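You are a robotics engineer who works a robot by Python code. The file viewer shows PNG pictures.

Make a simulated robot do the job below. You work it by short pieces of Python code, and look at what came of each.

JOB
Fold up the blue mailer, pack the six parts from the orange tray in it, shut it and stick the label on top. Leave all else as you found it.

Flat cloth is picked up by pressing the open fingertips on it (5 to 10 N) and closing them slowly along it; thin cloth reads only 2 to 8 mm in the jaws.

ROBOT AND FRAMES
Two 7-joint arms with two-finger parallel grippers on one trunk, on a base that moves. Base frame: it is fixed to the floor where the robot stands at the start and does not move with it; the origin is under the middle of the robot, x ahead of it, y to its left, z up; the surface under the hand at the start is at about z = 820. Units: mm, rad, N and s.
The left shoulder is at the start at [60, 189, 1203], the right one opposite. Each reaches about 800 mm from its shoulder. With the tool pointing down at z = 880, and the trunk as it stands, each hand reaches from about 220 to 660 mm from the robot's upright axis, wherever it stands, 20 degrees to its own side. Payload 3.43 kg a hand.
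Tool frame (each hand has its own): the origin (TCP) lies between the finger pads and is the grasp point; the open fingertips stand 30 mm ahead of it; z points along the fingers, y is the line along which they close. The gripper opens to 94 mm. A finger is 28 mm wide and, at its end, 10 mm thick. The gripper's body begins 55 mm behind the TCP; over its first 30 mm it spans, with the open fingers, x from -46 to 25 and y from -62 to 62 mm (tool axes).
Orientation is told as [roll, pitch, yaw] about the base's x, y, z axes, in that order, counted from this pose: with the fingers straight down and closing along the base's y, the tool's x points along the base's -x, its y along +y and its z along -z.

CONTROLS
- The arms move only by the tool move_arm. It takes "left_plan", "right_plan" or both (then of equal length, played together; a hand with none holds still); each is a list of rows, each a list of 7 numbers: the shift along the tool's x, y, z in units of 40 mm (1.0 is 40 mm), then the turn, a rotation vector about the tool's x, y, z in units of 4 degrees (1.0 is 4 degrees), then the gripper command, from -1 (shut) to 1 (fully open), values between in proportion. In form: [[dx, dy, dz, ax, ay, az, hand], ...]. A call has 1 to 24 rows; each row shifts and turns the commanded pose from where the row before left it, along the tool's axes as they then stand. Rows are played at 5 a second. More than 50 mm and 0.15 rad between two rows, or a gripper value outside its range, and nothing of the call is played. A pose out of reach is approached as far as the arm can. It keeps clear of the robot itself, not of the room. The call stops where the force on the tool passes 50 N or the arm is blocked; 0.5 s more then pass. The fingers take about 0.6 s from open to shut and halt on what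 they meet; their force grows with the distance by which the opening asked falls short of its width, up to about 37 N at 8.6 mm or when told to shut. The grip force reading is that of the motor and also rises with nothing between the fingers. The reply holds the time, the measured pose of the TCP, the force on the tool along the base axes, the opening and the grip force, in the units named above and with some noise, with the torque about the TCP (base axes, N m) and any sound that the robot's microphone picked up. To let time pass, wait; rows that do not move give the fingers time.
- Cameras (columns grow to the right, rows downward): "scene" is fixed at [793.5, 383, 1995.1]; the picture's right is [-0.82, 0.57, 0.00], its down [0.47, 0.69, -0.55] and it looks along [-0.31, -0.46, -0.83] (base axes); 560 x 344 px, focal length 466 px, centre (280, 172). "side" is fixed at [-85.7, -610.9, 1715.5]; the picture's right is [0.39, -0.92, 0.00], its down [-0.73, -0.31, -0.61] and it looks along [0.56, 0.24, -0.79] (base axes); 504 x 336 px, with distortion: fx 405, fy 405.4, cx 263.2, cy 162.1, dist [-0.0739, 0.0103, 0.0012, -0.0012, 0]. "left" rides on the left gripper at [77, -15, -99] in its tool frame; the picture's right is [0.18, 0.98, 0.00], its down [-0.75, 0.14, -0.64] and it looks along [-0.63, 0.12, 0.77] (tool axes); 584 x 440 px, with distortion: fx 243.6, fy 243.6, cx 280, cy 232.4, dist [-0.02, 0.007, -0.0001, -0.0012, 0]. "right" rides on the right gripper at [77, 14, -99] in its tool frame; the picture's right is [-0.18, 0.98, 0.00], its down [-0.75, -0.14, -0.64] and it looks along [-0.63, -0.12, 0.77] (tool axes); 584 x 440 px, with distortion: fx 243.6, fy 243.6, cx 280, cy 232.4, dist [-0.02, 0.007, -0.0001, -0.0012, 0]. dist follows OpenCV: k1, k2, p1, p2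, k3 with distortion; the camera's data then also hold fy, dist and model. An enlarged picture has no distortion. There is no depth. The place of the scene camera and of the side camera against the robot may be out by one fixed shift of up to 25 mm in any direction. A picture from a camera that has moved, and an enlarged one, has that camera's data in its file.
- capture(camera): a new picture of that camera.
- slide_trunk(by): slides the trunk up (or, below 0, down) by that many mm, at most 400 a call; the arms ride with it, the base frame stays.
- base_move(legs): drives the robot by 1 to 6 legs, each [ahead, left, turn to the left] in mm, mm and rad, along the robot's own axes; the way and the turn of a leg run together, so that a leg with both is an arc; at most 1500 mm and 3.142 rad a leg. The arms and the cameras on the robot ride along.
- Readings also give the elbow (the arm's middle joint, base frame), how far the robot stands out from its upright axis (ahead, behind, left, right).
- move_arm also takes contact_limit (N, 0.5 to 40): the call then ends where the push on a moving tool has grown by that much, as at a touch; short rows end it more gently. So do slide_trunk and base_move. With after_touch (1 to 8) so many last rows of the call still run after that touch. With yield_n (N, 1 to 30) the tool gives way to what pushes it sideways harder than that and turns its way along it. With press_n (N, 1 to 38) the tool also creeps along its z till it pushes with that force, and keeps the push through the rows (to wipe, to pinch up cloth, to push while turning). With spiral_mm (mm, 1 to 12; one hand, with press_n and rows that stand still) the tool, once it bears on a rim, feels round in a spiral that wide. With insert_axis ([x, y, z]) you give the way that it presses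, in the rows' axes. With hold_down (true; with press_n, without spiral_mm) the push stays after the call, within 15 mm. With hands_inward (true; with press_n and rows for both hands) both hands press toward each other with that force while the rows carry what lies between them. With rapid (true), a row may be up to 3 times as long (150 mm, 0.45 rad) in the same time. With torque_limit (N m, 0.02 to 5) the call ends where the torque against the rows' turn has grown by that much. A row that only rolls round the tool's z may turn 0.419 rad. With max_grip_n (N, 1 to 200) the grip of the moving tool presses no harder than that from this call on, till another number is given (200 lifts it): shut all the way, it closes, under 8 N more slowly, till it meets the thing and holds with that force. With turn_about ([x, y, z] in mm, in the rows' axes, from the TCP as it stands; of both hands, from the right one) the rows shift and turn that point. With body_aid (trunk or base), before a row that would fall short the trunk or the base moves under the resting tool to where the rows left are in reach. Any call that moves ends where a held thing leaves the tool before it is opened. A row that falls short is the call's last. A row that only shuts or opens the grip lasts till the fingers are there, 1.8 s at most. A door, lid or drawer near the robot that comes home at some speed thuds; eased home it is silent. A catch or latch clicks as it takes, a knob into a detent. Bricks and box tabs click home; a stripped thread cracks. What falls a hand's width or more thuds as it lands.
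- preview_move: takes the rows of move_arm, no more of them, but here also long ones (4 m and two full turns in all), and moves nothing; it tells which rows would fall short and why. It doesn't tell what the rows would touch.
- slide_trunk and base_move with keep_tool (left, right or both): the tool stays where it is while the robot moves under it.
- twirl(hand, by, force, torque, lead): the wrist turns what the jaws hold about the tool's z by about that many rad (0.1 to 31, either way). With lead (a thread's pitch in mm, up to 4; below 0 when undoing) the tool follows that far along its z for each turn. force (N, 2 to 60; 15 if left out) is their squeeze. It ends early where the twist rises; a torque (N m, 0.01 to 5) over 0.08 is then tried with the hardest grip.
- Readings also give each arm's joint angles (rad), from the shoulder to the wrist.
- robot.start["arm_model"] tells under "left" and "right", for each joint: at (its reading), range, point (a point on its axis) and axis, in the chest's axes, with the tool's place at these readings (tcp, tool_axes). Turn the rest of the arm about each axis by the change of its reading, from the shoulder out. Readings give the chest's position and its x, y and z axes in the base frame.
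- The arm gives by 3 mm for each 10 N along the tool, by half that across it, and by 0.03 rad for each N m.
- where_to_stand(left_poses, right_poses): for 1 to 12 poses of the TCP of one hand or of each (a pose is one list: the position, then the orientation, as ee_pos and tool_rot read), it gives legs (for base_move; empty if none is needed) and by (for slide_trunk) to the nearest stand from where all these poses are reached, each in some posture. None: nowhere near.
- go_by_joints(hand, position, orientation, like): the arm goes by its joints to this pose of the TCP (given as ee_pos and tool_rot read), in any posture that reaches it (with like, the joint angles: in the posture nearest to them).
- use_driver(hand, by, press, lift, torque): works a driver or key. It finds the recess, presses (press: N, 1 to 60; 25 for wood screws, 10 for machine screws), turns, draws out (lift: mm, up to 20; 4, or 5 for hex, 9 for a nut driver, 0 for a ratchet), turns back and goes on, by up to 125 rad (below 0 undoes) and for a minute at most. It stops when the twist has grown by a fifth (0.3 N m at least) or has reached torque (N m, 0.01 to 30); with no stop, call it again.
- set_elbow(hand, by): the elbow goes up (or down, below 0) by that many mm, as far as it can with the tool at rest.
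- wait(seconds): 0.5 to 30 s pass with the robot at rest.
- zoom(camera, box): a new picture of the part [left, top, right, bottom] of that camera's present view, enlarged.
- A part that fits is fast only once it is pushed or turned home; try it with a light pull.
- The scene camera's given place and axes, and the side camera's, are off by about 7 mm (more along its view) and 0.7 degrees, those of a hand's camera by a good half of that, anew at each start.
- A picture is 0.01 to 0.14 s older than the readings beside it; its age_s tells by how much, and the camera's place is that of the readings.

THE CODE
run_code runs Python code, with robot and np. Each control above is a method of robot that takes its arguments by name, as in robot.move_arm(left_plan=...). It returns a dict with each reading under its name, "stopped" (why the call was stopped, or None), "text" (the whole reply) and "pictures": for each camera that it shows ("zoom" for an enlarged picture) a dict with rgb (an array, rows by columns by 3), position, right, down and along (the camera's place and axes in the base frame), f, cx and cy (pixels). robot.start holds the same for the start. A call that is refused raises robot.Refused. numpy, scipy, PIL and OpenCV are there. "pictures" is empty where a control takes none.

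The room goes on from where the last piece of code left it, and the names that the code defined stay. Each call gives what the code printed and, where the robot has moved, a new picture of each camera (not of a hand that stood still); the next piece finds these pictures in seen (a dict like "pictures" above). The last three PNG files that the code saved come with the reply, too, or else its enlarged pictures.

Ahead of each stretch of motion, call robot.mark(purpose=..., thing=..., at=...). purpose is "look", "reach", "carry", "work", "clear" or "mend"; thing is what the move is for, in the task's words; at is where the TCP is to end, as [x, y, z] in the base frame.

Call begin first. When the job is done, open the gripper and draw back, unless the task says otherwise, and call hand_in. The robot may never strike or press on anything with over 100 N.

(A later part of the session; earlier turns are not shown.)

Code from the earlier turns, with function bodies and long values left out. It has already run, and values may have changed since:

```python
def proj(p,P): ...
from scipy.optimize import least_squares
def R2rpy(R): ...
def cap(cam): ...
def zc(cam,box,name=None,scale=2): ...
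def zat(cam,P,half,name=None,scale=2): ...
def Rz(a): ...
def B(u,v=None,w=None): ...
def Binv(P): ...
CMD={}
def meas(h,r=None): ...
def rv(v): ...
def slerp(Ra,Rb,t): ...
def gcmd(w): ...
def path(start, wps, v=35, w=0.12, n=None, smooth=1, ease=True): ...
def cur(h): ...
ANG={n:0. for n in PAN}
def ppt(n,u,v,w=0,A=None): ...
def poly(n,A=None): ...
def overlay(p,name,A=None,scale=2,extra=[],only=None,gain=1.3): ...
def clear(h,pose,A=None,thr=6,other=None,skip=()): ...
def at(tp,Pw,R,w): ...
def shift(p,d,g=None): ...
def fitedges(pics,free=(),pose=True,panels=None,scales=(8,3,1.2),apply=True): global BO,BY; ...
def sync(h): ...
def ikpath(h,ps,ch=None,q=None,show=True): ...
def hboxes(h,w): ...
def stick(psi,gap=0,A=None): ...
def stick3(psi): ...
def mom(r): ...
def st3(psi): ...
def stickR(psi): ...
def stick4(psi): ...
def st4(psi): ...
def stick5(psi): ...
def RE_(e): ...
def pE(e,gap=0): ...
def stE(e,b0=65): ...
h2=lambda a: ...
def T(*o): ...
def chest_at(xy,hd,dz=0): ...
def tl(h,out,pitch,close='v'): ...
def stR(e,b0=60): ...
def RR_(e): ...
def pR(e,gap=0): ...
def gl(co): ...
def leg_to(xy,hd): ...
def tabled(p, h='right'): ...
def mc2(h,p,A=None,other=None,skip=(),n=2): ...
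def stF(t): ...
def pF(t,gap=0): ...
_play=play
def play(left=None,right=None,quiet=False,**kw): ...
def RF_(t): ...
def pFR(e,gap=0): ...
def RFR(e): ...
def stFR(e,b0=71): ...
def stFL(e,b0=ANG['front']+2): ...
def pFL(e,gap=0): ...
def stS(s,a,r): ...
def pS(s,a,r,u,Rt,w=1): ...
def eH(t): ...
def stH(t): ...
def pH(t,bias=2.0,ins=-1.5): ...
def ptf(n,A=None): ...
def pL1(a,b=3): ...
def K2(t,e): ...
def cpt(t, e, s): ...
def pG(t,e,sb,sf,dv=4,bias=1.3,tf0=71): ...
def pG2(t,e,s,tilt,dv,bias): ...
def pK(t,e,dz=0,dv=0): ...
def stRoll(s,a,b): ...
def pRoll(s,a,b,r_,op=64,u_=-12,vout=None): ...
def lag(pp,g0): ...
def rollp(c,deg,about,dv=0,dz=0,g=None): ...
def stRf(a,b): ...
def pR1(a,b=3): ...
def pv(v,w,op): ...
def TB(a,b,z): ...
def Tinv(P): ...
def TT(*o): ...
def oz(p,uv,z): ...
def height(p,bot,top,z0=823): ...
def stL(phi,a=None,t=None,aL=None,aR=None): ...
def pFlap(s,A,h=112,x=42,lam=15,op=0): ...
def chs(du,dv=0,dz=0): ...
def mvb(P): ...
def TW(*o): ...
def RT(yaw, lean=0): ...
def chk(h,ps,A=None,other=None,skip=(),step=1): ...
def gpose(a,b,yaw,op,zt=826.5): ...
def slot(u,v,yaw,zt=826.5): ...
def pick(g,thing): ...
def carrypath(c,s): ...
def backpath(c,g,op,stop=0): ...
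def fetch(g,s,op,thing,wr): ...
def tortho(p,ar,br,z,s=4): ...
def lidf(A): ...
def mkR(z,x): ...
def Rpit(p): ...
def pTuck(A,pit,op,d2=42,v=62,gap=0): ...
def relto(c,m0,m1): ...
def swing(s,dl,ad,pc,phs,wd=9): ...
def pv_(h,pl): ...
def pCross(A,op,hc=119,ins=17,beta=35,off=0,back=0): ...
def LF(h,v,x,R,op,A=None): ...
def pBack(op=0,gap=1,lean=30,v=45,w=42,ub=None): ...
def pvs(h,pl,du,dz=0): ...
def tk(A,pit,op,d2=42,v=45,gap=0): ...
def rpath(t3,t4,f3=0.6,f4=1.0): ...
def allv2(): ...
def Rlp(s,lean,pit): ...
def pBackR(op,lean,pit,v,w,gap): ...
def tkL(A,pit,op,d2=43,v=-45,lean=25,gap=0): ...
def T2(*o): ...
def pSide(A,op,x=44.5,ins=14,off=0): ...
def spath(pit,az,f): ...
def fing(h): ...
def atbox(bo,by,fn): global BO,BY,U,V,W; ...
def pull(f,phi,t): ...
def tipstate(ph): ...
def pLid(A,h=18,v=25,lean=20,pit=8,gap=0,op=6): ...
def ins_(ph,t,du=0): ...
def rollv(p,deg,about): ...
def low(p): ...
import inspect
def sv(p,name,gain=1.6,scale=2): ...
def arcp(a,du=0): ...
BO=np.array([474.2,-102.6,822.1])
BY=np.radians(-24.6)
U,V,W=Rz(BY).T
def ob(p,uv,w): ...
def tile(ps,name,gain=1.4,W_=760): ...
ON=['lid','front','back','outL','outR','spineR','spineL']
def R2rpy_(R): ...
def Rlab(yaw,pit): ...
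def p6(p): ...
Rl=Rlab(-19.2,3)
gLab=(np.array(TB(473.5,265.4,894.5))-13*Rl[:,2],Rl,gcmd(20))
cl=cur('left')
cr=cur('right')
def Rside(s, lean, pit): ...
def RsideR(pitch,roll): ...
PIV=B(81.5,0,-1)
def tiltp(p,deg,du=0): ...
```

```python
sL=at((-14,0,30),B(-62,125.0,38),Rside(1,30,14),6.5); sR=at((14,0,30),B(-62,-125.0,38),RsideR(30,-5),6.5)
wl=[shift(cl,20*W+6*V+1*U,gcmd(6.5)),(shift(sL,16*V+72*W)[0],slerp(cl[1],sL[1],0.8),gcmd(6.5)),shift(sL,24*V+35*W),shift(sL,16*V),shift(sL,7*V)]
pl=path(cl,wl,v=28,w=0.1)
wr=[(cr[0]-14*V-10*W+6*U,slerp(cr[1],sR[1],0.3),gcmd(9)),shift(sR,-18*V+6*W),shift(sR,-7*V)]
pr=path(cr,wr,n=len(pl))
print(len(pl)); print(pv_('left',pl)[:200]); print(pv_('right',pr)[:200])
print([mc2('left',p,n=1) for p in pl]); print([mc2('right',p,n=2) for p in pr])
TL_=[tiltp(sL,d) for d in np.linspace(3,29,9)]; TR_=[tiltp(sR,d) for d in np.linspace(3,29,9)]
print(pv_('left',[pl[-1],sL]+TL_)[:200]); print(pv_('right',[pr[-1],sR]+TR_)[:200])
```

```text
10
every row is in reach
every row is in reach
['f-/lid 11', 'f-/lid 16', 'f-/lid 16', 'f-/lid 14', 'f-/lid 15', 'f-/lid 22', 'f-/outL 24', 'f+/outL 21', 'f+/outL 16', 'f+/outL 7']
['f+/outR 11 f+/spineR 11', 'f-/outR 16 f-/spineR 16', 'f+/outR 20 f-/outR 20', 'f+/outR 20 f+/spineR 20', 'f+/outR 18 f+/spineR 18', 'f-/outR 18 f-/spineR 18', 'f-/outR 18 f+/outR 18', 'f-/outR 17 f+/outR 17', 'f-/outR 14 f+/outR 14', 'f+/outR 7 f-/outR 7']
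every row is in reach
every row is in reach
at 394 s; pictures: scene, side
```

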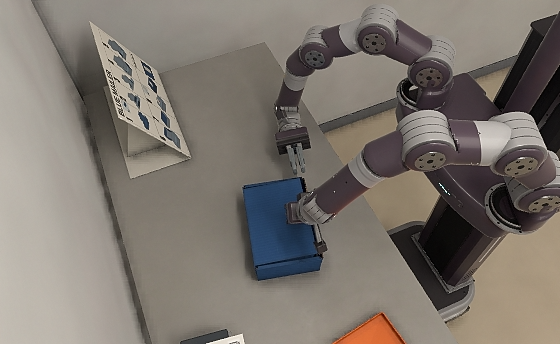

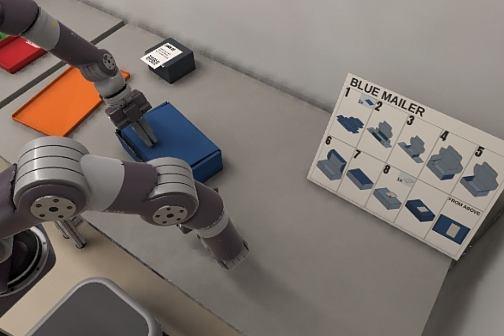

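```python
wl=[shift(cl,32*W+4*V+2*U,gcmd(6.5)),(shift(sL,14*V+84*W)[0],slerp(cl[1],sL[1],0.8),gcmd(6.5)),shift(sL,26*V+42*W),shift(sL,18*V+5*W),shift(sL,12*V+3*W)]
pl=path(cl,wl,v=28,w=0.1)
wr=[(cr[0]-14*V-10*W+6*U,slerp(cr[1],sR[1],0.3),gcmd(9)),shift(sR,-18*V+8*W),shift(sR,-12*V+3*W)]
pr=path(cr,wr,n=len(pl))
robot.mark(purpose='mend',thing='blue mailer: take it between both hands to slide the parts off the front wall',at=[float(a) for a in sL[0]])
r=play(left=pl,right=pr)
sync('left'); sync('right')
za=zat('side',B(0,0,60),70); zb=zat('scene',B(0,20,60),80)
overlay(za,'a.png',only=ON); overlay(zb,'b.png',only=ON)
for h,tp_ in (('left',(-14,0,30)),('right',(14,0,30))): print(h,Binv(CMD[h][0]+CMD[h][1]@np.array(tp_,float)))
```

```text
t 396.7 stopped: None {"left joints allow a turn about the tool's z of": [3.665, -2.967], "right joints allow a turn about the tool's z of": [5.76, -0.349], 'stops so far': '3, the hardest at 70 N'}
  left P [477.   76.3 873.7] cmd-P [ 4.97 -1.95  7.82] dR 1.1 F [-0.2, -0.1, 0.0] T [-0.01, 0.01, 0.0] w 7.1 0.1 q [ 0.03  0.74  0.78  1.26 -2.   -0.62  0.22]
  right P [ 349.  -230.2  865.3] cmd-P [-1.7  -1.25  0.66] dR 0.2 F [0.4, -0.7, -0.1] T [-0.02, -0.03, 0.01] w 7.1 0.2 q [ 0.61  0.97  0.81  1.07 -2.13 -1.19 -2.76]
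left [-67.63 137.19  32.74]
right [ -60.72 -136.27   40.58]
at 397 s; pictures: scene, right, left, side, a.png, b.png
```

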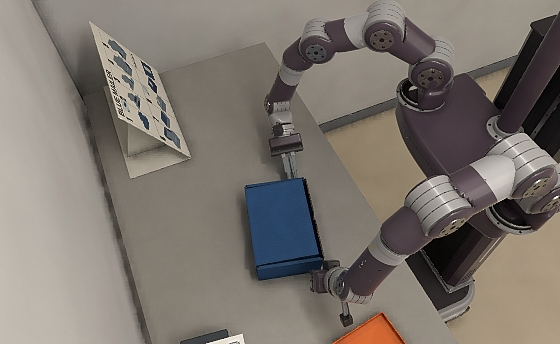

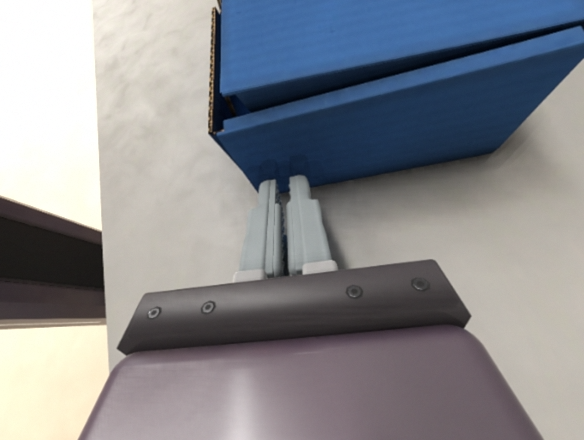

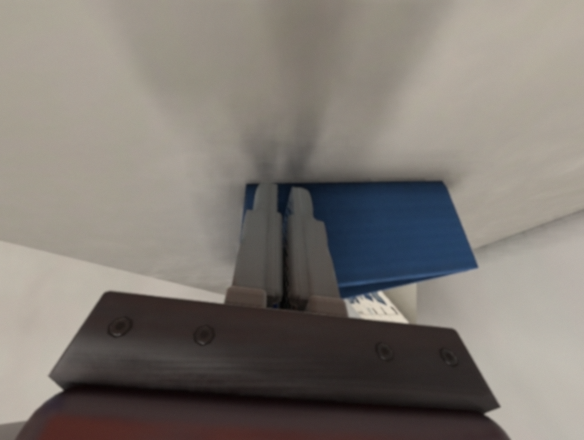

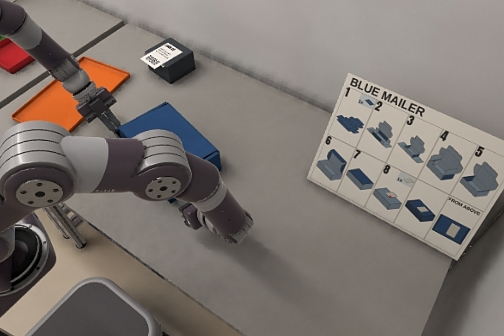

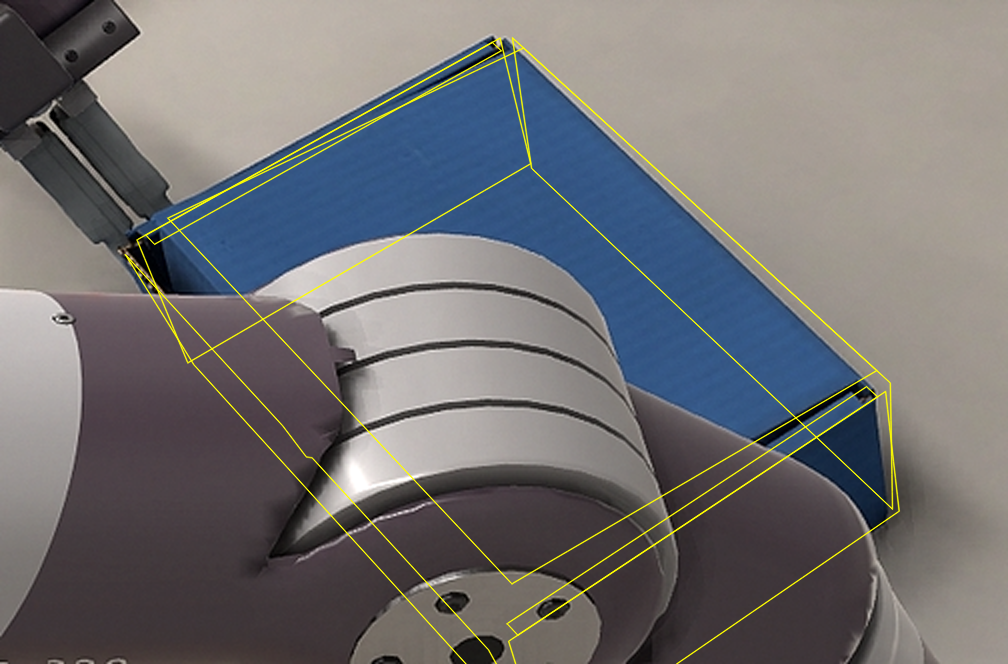

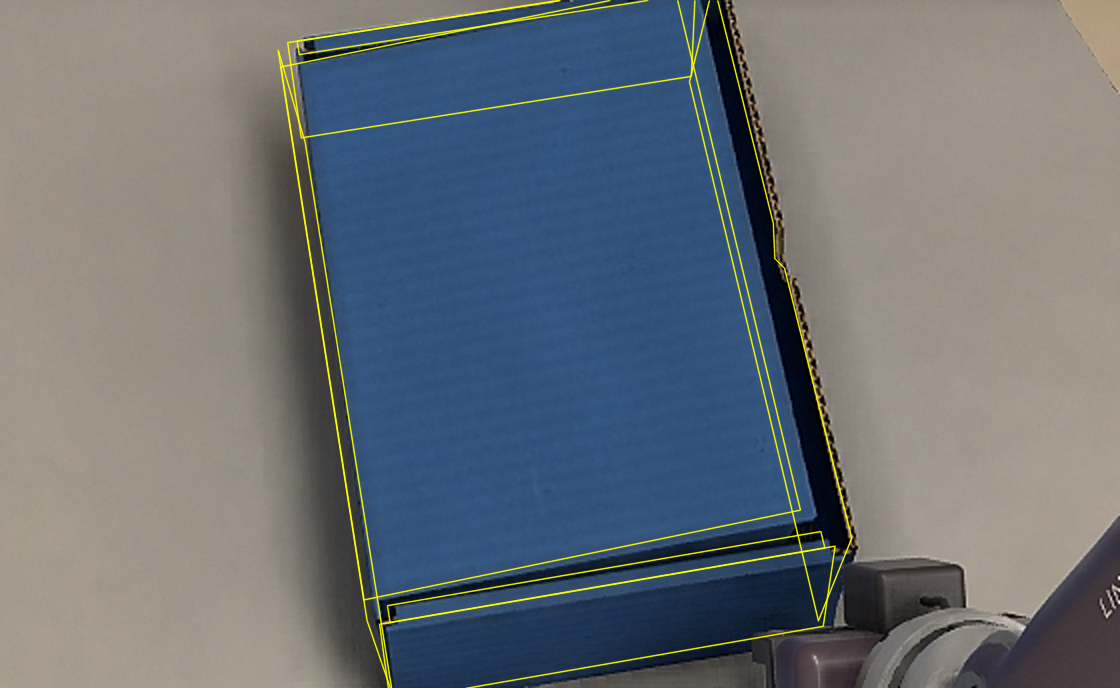

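```python
BO=BO-3*U; ANG.update(dict(front=84,back=89,lid=86.5))
pics=[za,zb,cap('left'),cap('right')]
fitedges(pics,free=('front','back','lid'),scales=(1.5,0.8)); U,V,W=Rz(BY).T
print('phi',ANG['lid']+ANG['back']-90, Binv(ppt('lid',154.45+159,0)))
overlay(zb,'a.png',only=ON); overlay(pics[3],'b.png',only=ON,extra=fing('right'))
z2=zat('scene',B(-80,75,60),26); z3=zat('scene',B(-80,-75,60),26); z4=zc('right',[185,40,285,150]); z5=zc('left',[225,160,325,240])
tile([z2,z3,z4,z5],'c.png',3.0)
```

```text
fit [ 472.24 -100.38  822.1 ] -25.43 {'front': np.float64(86.0), 'back': np.float64(88.9), 'lid': np.float64(83.9)} inliers 260 of 1832
phi 82.73380377913566 [-74.83   0.    91.5 ]
at 397 s; pictures: a.png, b.png, c.png
```

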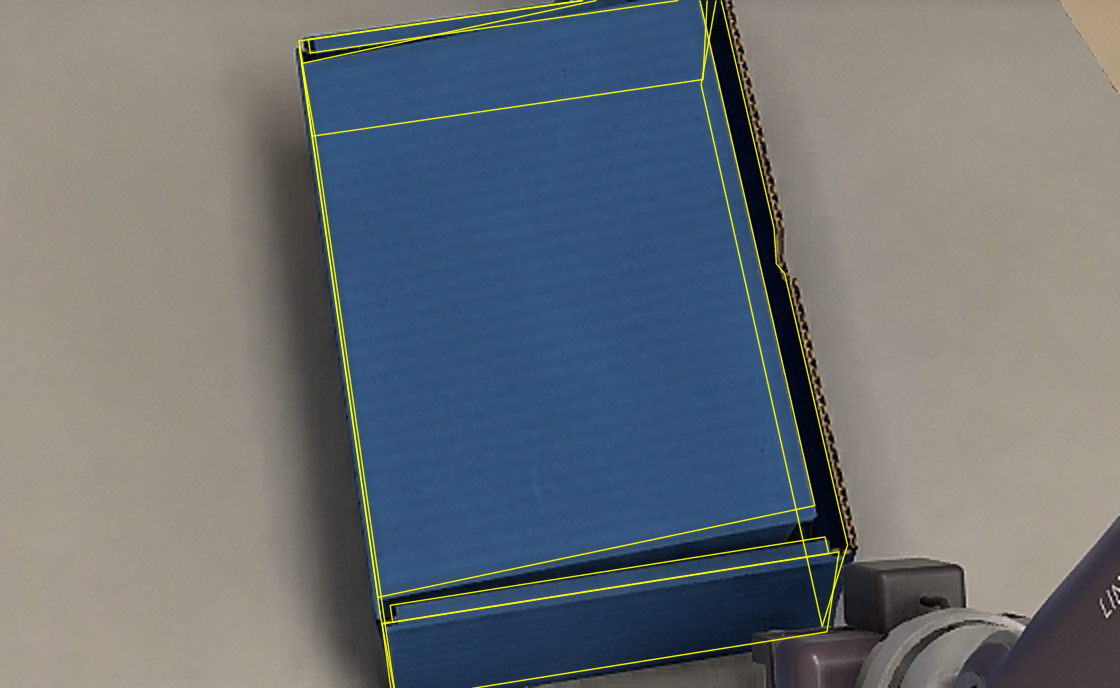

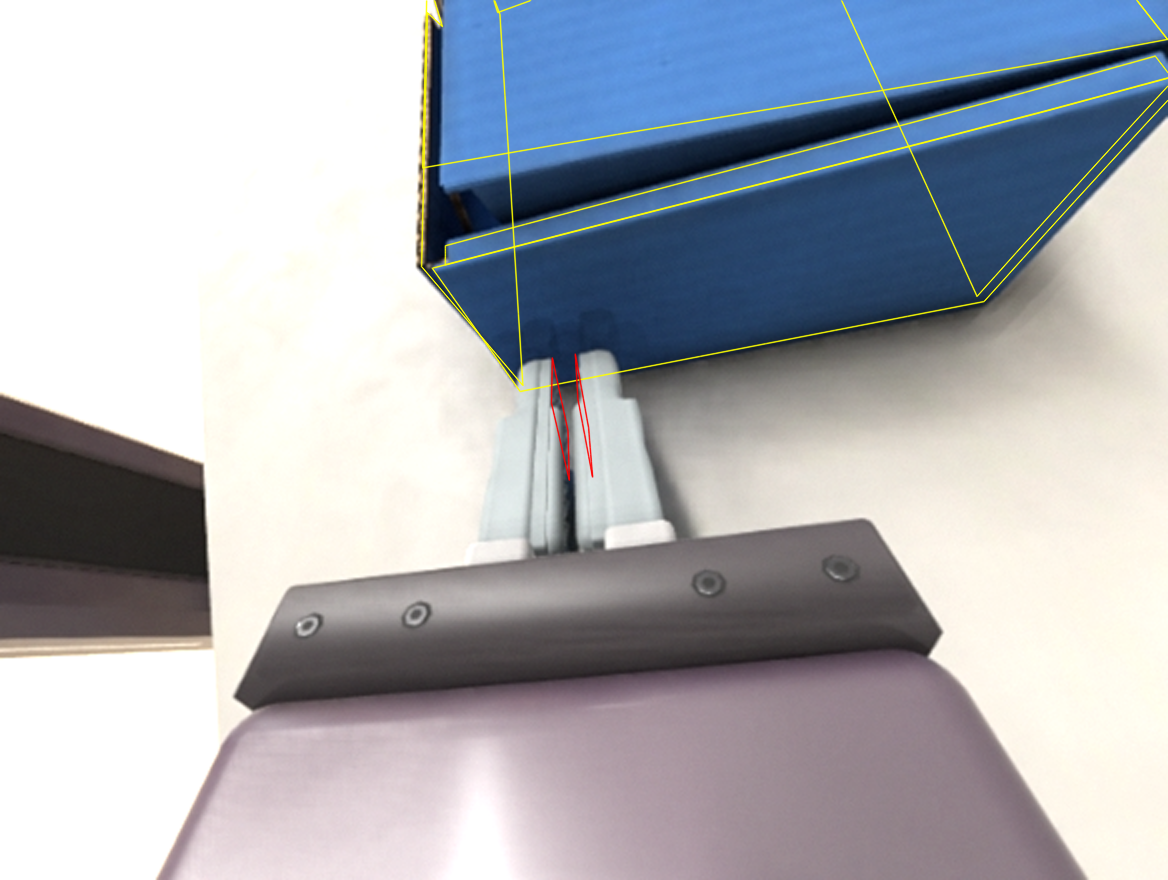

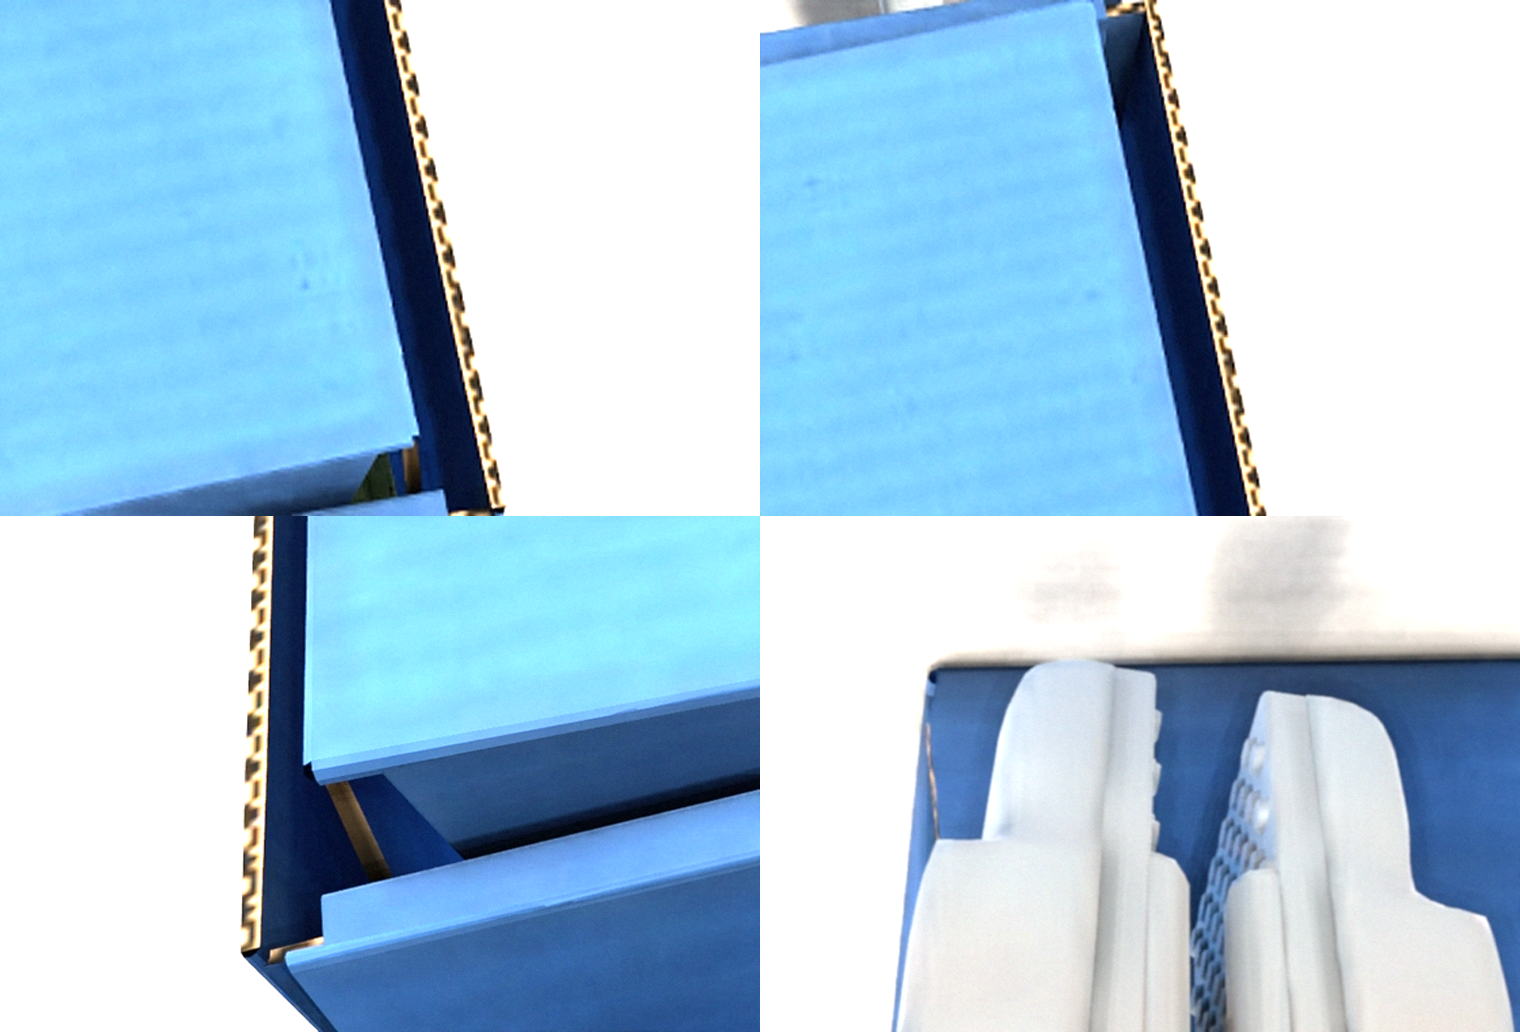

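```python
BO=np.array([472.0,-100.8,822.1]); BY=np.radians(-25.2); U,V,W=Rz(BY).T; ANG.update(dict(front=84.5,back=89,lid=86))
sL=at((-14,0,30),B(-62,125.0,38),Rside(1,30,14),6.5); sR=at((14,0,30),B(-62,-125.0,38),RsideR(30,-5),6.5)
cl=cur('left'); cr=cur('right')
pl=path(cl,[shift(sL,6*V),shift(sL,1.5*V)],n=3,ease=False); pr=path(cr,[shift(sR,-6*V),shift(sR,-1.5*V)],n=3,ease=False)
robot.mark(purpose='mend',thing='blue mailer: hold it between both hands',at=[float(a) for a in sL[0]])
r=play(left=pl,right=pr)
F0={h:np.array(r[h+'_force']) for h in ('left','right')}
cl=cur('left'); cr=cur('right')
r=play(left=[shift(cl,-1*V),shift(cl,-2*V),shift(cl,-2.5*V),shift(cl,-2.5*V),shift(cl,-2.5*V)],right=[shift(cr,1*V),shift(cr,2*V),shift(cr,2.5*V),shift(cr,2.5*V),shift(cr,2.5*V)],press_n=10,hands_inward=True)
print(r['text'][-500:])
for h,tp_ in (('left',(-14,0,30)),('right',(14,0,30))): m=meas(h); print(h,Binv(m[0]+m[1]@np.array(tp_,float)),np.array(r[h+'_force'])@Rz(BY))
za=zat('side',B(0,0,60),70); zb=zat('scene',B(0,20,60),80)
overlay(zb,'b.png',only=ON)
```

```text
t 397.7 stopped: None {"left joints allow a turn about the tool's z of": [3.665, -2.967], "right joints allow a turn about the tool's z of": [5.934, -0.349], 'stops so far': '3, the hardest at 70 N'}
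  left P [478.1  67.3 879.7] cmd-P [-0.94 -0.74 -1.18] dR 0.4 F [1.6, 2.4, -0.9] T [0.03, -0.04, 0.01] w 7.1 0.1 q [ 0.01  0.72  0.78  1.26 -1.98 -0.62  0.2 ]
  right P [ 346.4 -220.   862.8] cmd-P [1.82 1.19 0.16] dR 0.3 F [-1.2, -1.7, 0.8] T [-0.01, -0.05, 0.02] w 7.1 0.0 q [ 0.59  0.96  0.84  1.09 -2.1  -1.17 -2.79]
t 398.9 stopped: None {'left_mean force': [4.8, 10.31, 0.19], 'right_mean force': [-4.97, -9.26, 0.76], "left joints allow a turn about the tool's z of": [3.665, -2.967], "right joints allow a turn about the tool's z of": [5.934, -0.349], 'stops so far': '3, the hardest at 70 N'}
  left P [477.6  65.8 880.5] cmd-P [-1.51 -1.51 -1.98] dR 0.7 F [3.4, 8.1, 0.5] T [0.13, -0.08, 0.05] w 7.1 0.1 q [ 0.    0.71  0.78  1.27 -1.97 -0.61  0.21]
  right P [ 347.4 -218.4  863.6] cmd-P [ 1.89  1.85 -0.64] dR 0.2 F [-4.6, -9.0, 1.7] T [0.02, 0.01, 0.01] w 7.1 0.1 q [ 0.59  0.96  0.84  1.09 -2.09 -1.17 -2.79]
58, 0.838, 1.086, -2.093, -1.171, -2.787]
right_elbow: [207.4, -308.1, 1218.5]
left joints allow a turn about the tool's z of: [3.665, -2.967]
right joints allow a turn about the tool's z of: [5.934, -0.349]
trunk travel left (down, up): [-768.0, 222.0]
robot x, y, heading: [-4.9, 88.7, -0.21]
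stands out: [526.0, 256.0, 263.0, 451.0]
chest position: [-4.8, 85.0, 1196.1]
chest axes: [[0.9785, -0.2061, -0.0019], [0.2061, 0.9785, 0.0005], [0.0018, -0.0009, 1.0]]
stops so far: 3, the hardest at 70 N
left [-61.21 126.21  39.7 ] [-0.37  8.78  0.5 ]
right [ -62.93 -126.47   38.74] [ -0.33 -10.1    1.7 ]
at 399 s; pictures: scene, right, left, side, b.png
```

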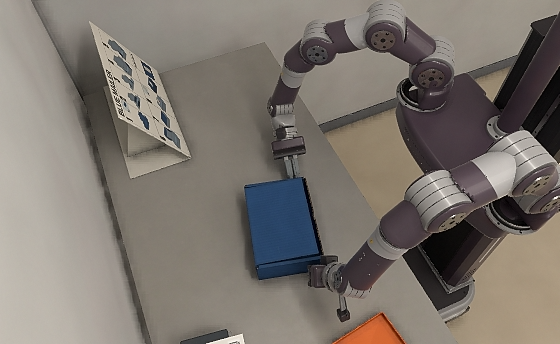

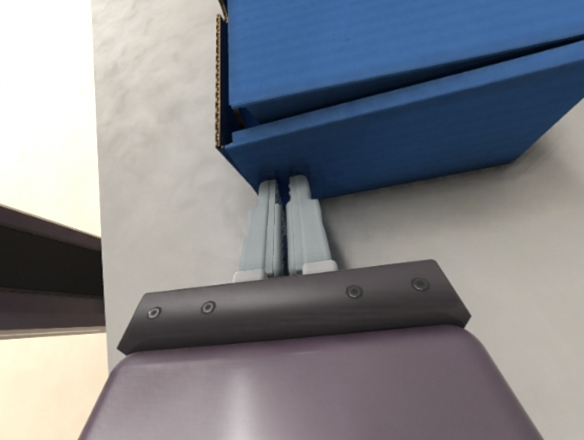

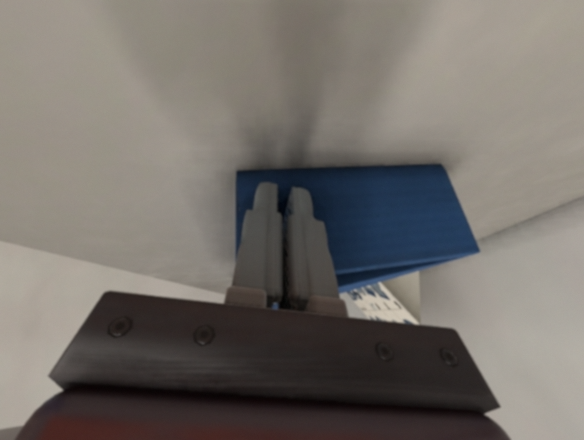

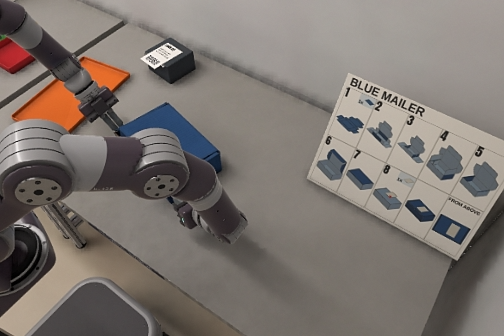

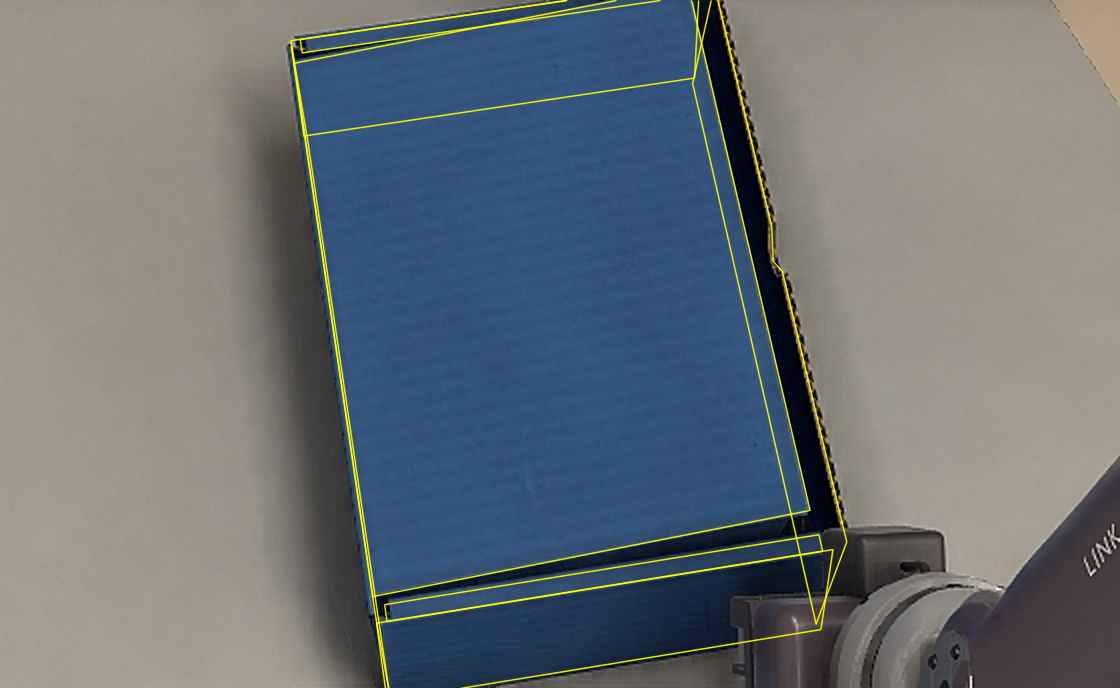

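```python
PIV=B(81.5,0,-1); cl=cur('left'); cr=cur('right'); CL0,CR0=cl,cr
ds=[2,6,10,14,18,21,23.5,25.5,27,28.2,29,29,29,29]
robot.mark(purpose='mend',thing='blue mailer: tilt it back so the parts slide off the front wall',at=[float(a) for a in tiltp(cl,29)[0]])
r=play(left=[tiltp(cl,d) for d in ds],right=[tiltp(cr,d) for d in ds],press_n=10,hands_inward=True)
print(r['text'][-300:])
for h in ('left','right'): print(h,np.array(r.get(h+'_mean force',r[h+'_force']))@Rz(BY),np.array(r[h+'_ft_torque'])@Rz(BY))
za=zat('side',B(20,0,80),80); zb=zat('scene',B(20,20,80),85)
sv(za,'a.png'); sv(zb,'b.png')
```

```text
t 401.9 stopped: None {'left_mean force': [4.21, 9.22, -1.0], 'right_mean force': [-4.18, -8.92, -1.78], "left joints allow a turn about the tool's z of": [4.189, -1.745], "right joints allow a turn about the tool's z of": [5.061, -1.047], 'stops so far': '3, the hardest at 70 N'}
  left P [521.1  46.6 944.5] cmd-P [-0.72 -0.93 -0.  ] dR 0.4 F [4.5, 10.2, -0.7] T [0.23, -0.12, -0.03] w 7.1 0.0 q [-0.06  1.1   0.23  0.96 -2.65 -1.23  1.2 ]
  right P [ 382.8 -235.4  926.9] cmd-P [-0.4   0.53  1.27] dR 0.7 F [-3.4, -8.9, -0.7] T [-0.08, 0.03, -0.03] w 7.1 0.1 q [ 0.53  1.05  0.57  1.   -2.29 -1.46 -2.06]
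-1.047]
trunk travel left (down, up): [-768.0, 222.0]
robot x, y, heading: [-4.9, 88.7, -0.21]
stands out: [645.0, 256.0, 263.0, 474.0]
chest position: [-2.6, 84.4, 1196.5]
chest axes: [[0.9785, -0.2061, -0.0027], [0.2061, 0.9785, 0.0008], [0.0025, -0.0014, 1.0]]
stops so far: 3, the hardest at 70 N
left [-0.12 10.14 -1.  ] [ 0.26 -0.01 -0.03]
right [ 0.02 -9.85 -1.78] [-0.09 -0.01 -0.03]
at 402 s; pictures: scene, right, left, side, a.png, b.png
```

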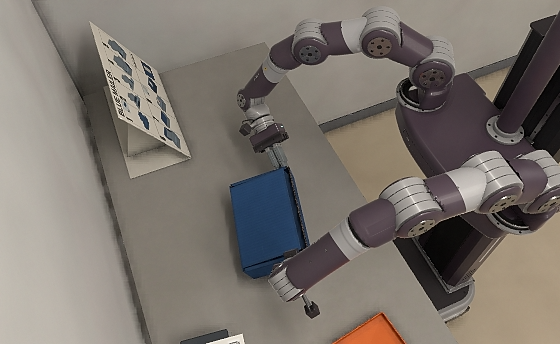

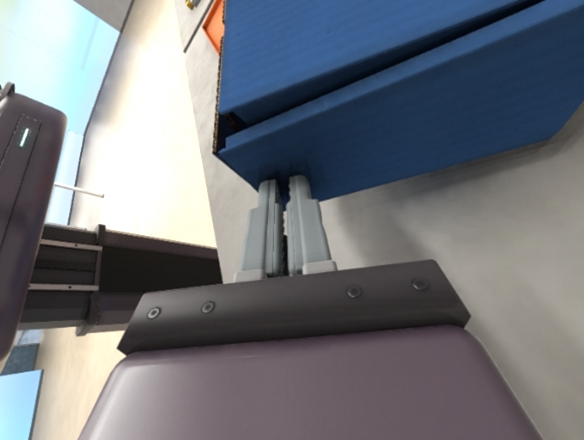

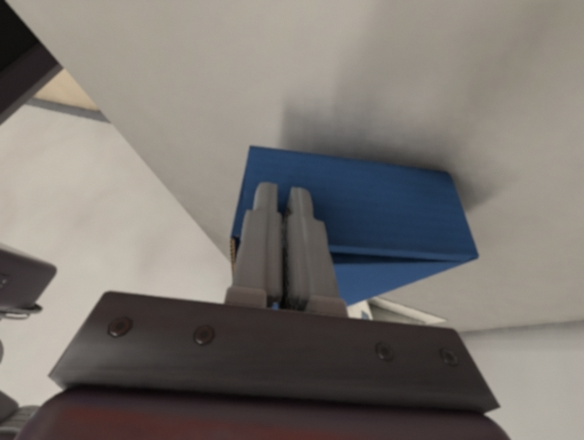

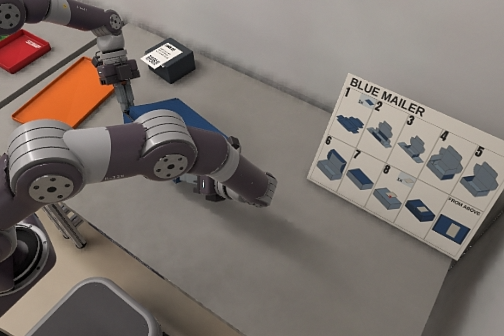

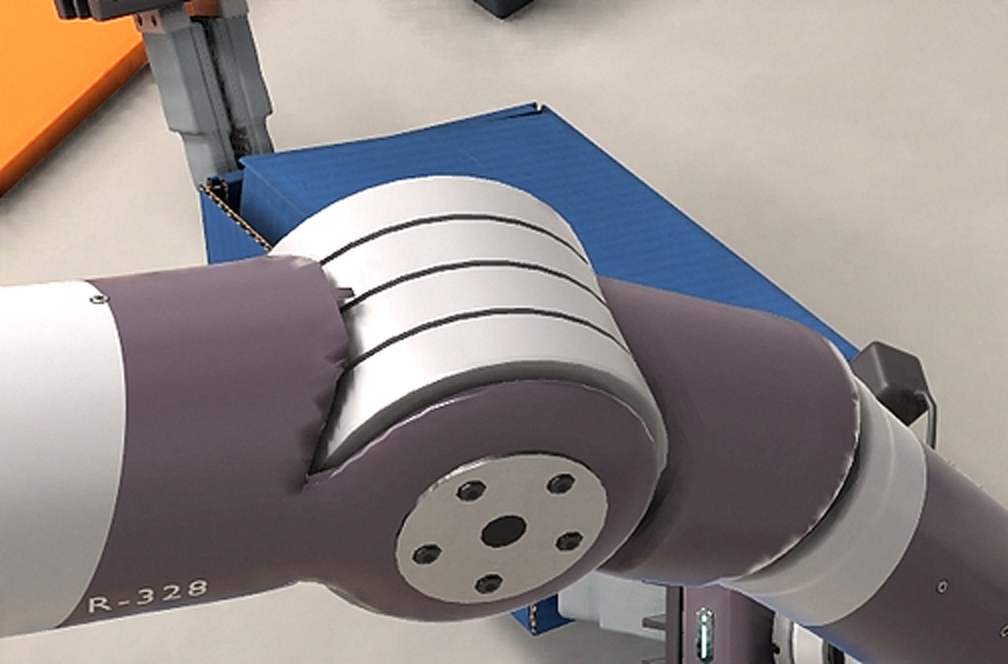

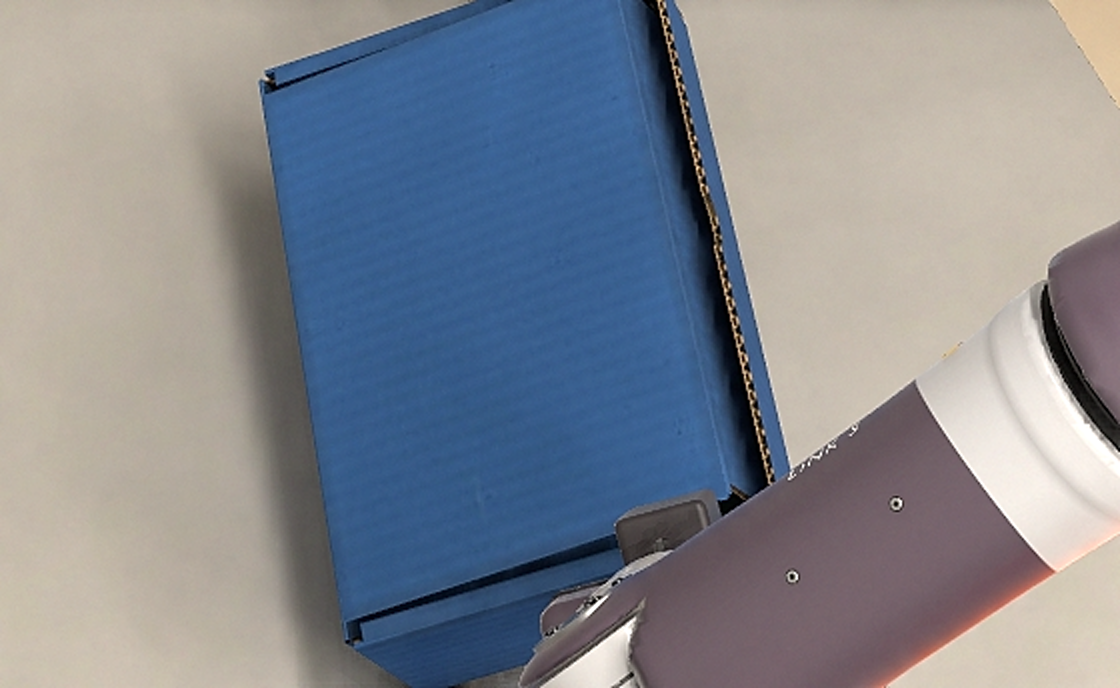

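```python
a=T2((zb,(722,500)),(za,(241,158))); b=T2((zb,(345,622)),(za,(541,106))); print(a,b)
A_,B_=Binv(a[0]),Binv(b[0]); print(A_,B_,np.degrees(np.arctan2(A_[2]-B_[2],B_[0]-A_[0])))
Asave=dict(ANG); BOs=BO.copy()
for pt in (-25,25):
    A=dict(ANG); A['pitch']=pt; print(pt,Binv(poly('floor',A)).round(0).tolist()[:4])
z4=zc('right',[190,80,290,190]); sv(z4,'a.png',3.5)
```

```text
(array([498.6,  17.4, 952.3]), array([0.9, 0.9])) (array([627.6, -44.1, 894.9]), array([1.5, 1.5]))
[-26.26 118.28 130.2 ] [116.65 117.55  72.8 ] 21.883191136701132
-25 [[-82.0, 125.0, -1.0], [66.0, 125.0, 68.0], [66.0, -125.0, 68.0], [-82.0, -125.0, -1.0]]
25 [[-66.0, 125.0, 68.0], [82.0, 125.0, -1.0], [82.0, -125.0, -1.0], [-66.0, -125.0, 68.0]]
at 402 s; pictures: a.png
```

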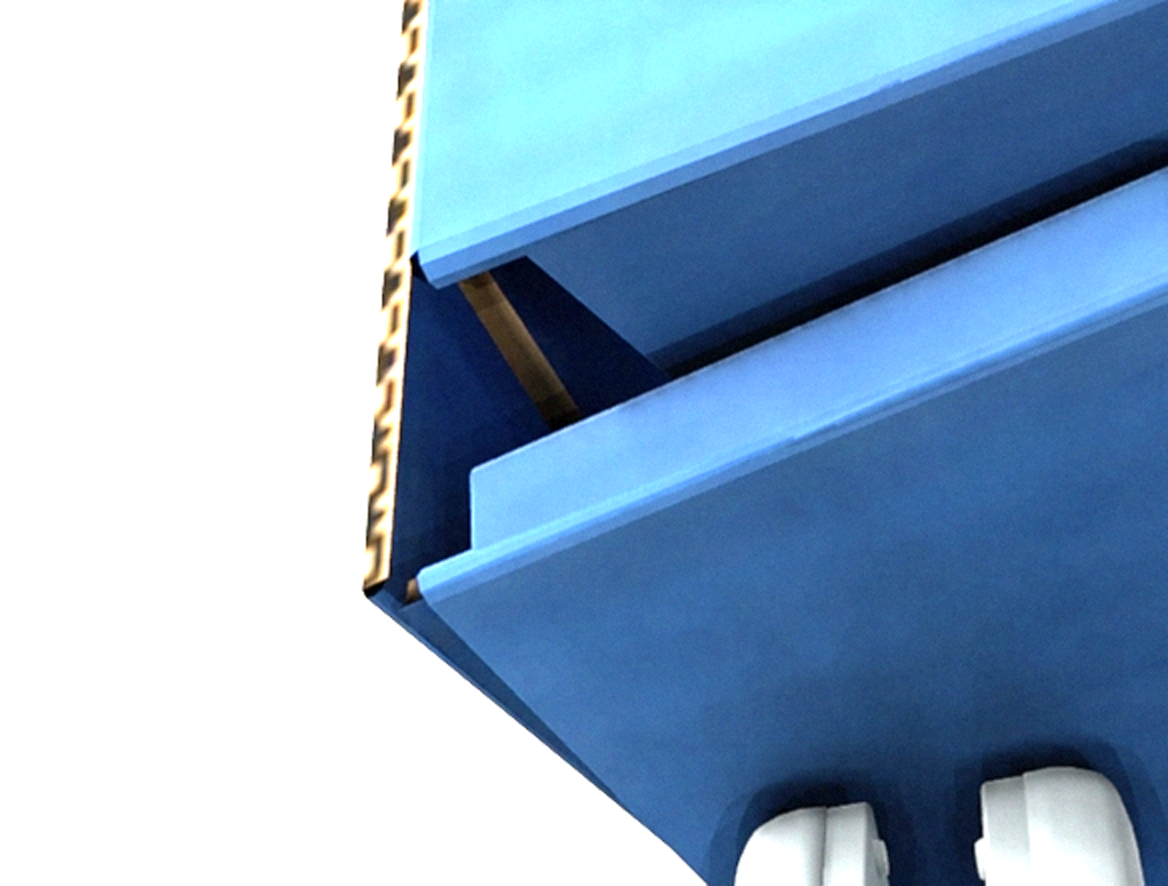

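```python
pr_=cap('right'); pl_=cap('left'); sv(pl_,'a.png',1.6); sv(pr_,'b.png',1.3)
obs=[(pr_,(217.5,153.5),(-81.5,-124.8,73)),(pr_,(549,144),(81.5,-124.8,-0.8)),(pl_,(250,147),(-81.5,124.8,-0.8)),(pl_,(452,172),(81.5,124.8,-0.8)),(pl_,(478,257),(81.5,124.8,73)),
     (zb,(265/2,70/2),(81.5,-124.8,73)),(zb,(355/2,646/2),(81.5,124.8,73)),(za,(203/2,180/2),(-81.5,124.8,73)),(za,(533/2,103/2),(81.5,124.8,73))]
def pose6(z): return BO+Rz(BY)@z[:3], Rz(BY)@rv(np.radians(z[3:6]))
def res(z):
    t,R=pose6(z); out=[]
    for p,uv,Q in obs:
        P=t+R@np.array(Q,float); out+=list((proj(p,P)[0]-uv)*abs((P-p['position'])@p['along'])/p['f'])
    return np.array(out)
s_=least_squares(res,np.array([10,0,30,0,22,0.])); print(s_.x.round(1),res(s_.x).round(1))
t,R=pose6(s_.x)
for Q in [(81.5,124.8,-1.5),(81.5,-124.8,-1.5),(-81.5,124.8,-1.5),(-81.5,-124.8,-1.5)]: print(Binv(t+R@np.array(Q)).round(1))
for h,tp_ in (('left',(-14,0,30)),('right',(14,0,30))): m=meas(h); print(h,((m[0]+m[1]@np.array(tp_,float)-t)@R).round(1),Binv(m[0]+m[1]@np.array(tp_,float)).round(1))
```

```text
[17.5 -4.4 36.  -4.9 18.   0.3] [ 1.6 -0.6 -1.3 -3.9  0.7 -1.3 -3.5  1.1 -0.8  0.3  1.4  0.6  0.3 -0.4  3.4 -0.6 -0.  -0.4]
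[ 92.3 119.2  -0.8]
[  96.9 -129.5   19.7]
[-62.8 120.4  49.5]
[ -58.1 -128.3   70.1]
left [-60.9 126.4  62.7] [-23.4 127.3 103.9]
right [ -59.8 -126.6   39.3] [ -24.8 -126.8  102.2]
at 402 s; pictures: a.png, b.png
```

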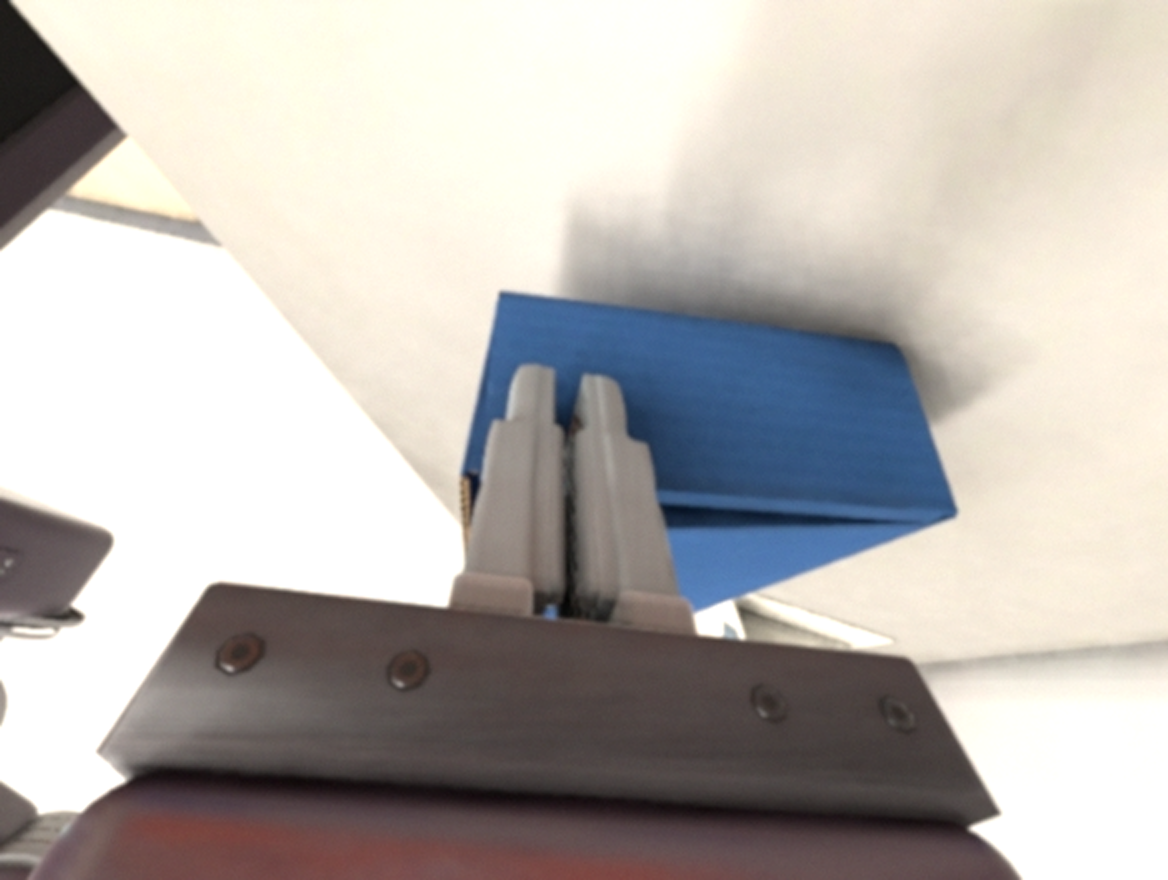

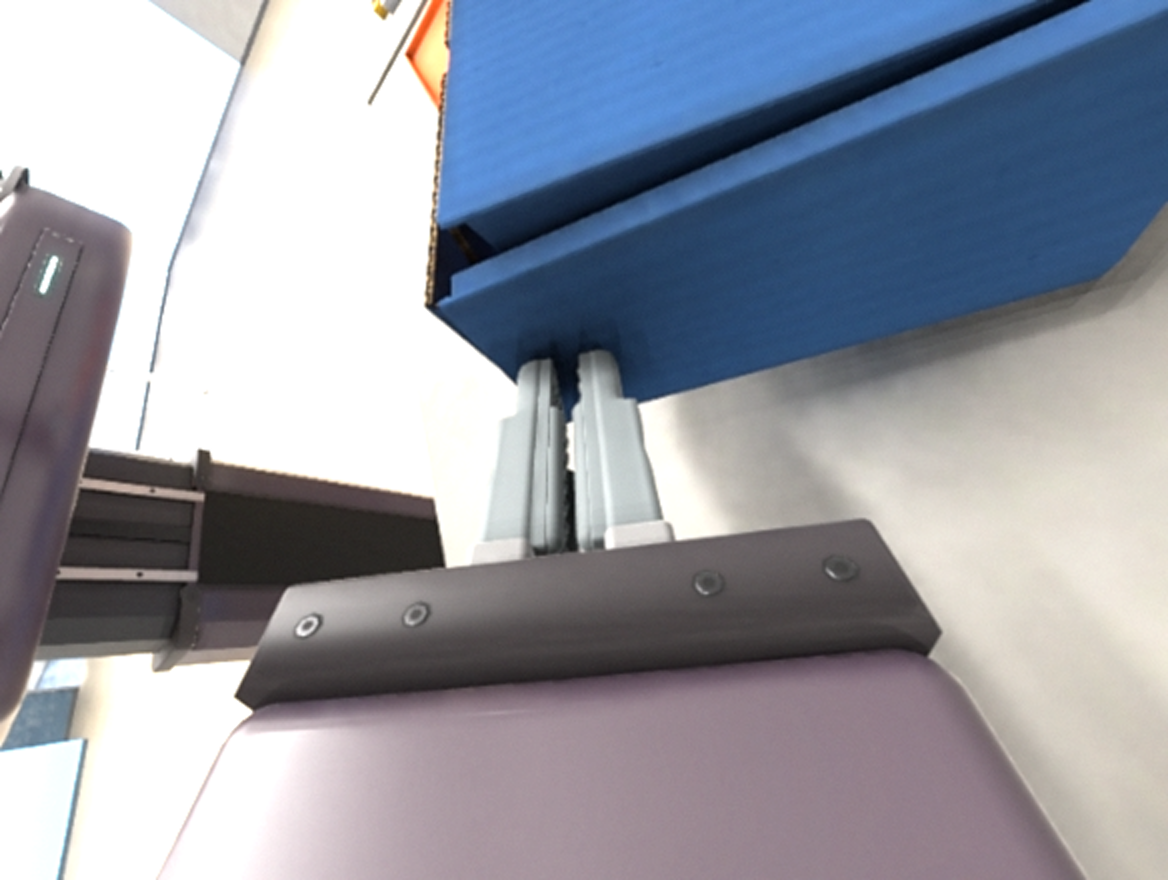

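```python
cl=cur('left'); cr=cur('right'); tL=np.array([-14,0,30.]); tR=np.array([14,0,30.])
CLp=cl[0]+cl[1]@tL; CRp=cr[0]+cr[1]@tR
def stage(f):
    Rr=rv(V*np.radians(9*f)); return at(tL,CLp+f*(11*U+20*W),Rr@cl[1],6.5),at(tR,CRp+f*(2*U+0.5*W),Rr@cr[1],6.5)
print((rv(V*0.1)@np.array([-U[0],-U[1],0]))[2])
fs=[0,0,0,0.1,0.25,0.4,0.55,0.55,0.55]
print(pv_('left',[stage(1)[0]])[:100],pv_('right',[stage(1)[1]])[:100])
robot.mark(purpose='mend',thing='blue mailer: tilt it back so the parts slide off the front wall',at=[float(a) for a in stage(1)[0][0]])
r=play(left=[stage(f)[0] for f in fs],right=[stage(f)[1] for f in fs],press_n=20,hands_inward=True)
for h in ('left','right'): print(h,np.array(r.get(h+'_mean force',r[h+'_force']))@Rz(BY),np.array(r[h+'_ft_torque'])@Rz(BY))
pr_=cap('right'); pl_=cap('left'); sv(pl_,'a.png',1.6); sv(pr_,'b.png',1.3)
```

```text
0.09983341664682815
every row is in reach every row is in reach
t 403.9 stopped: None {'left_mean force': [8.96, 17.39, -0.03], 'right_mean force': [-8.43, -17.28, -2.79], "left joints allow a turn about the tool's z of": [4.363, -1.571], "right joints allow a turn about the tool's z of": [4.887, -1.047], 'stops so far': '3, the hardest at 70 N'}
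  left P [527.7  42.2 955.3] cmd-P [ 0.3   1.15 -0.31] dR 0.4 F [9.1, 18.5, 0.7] T [0.28, -0.13, -0.15] w 7.1 0.1 q [-0.07  1.21  0.14  0.84 -2.69 -1.4   1.31]
  right P [ 384.7 -235.7  927.4] cmd-P [-0.7  -0.26 -0.36] dR 0.3 F [-8.7, -18.7, -2.5] T [-0.13, 0.12, -0.02] w 7.3 0.5 q [ 0.52  1.1   0.53  0.97 -2.3  -1.51 -1.96]
left [ 0.7  19.55 -0.03] [ 0.31  0.   -0.15]
right [ -0.27 -19.22  -2.79] [-0.17  0.05 -0.02]
at 404 s; pictures: scene, right, left, side, a.png, b.png
```

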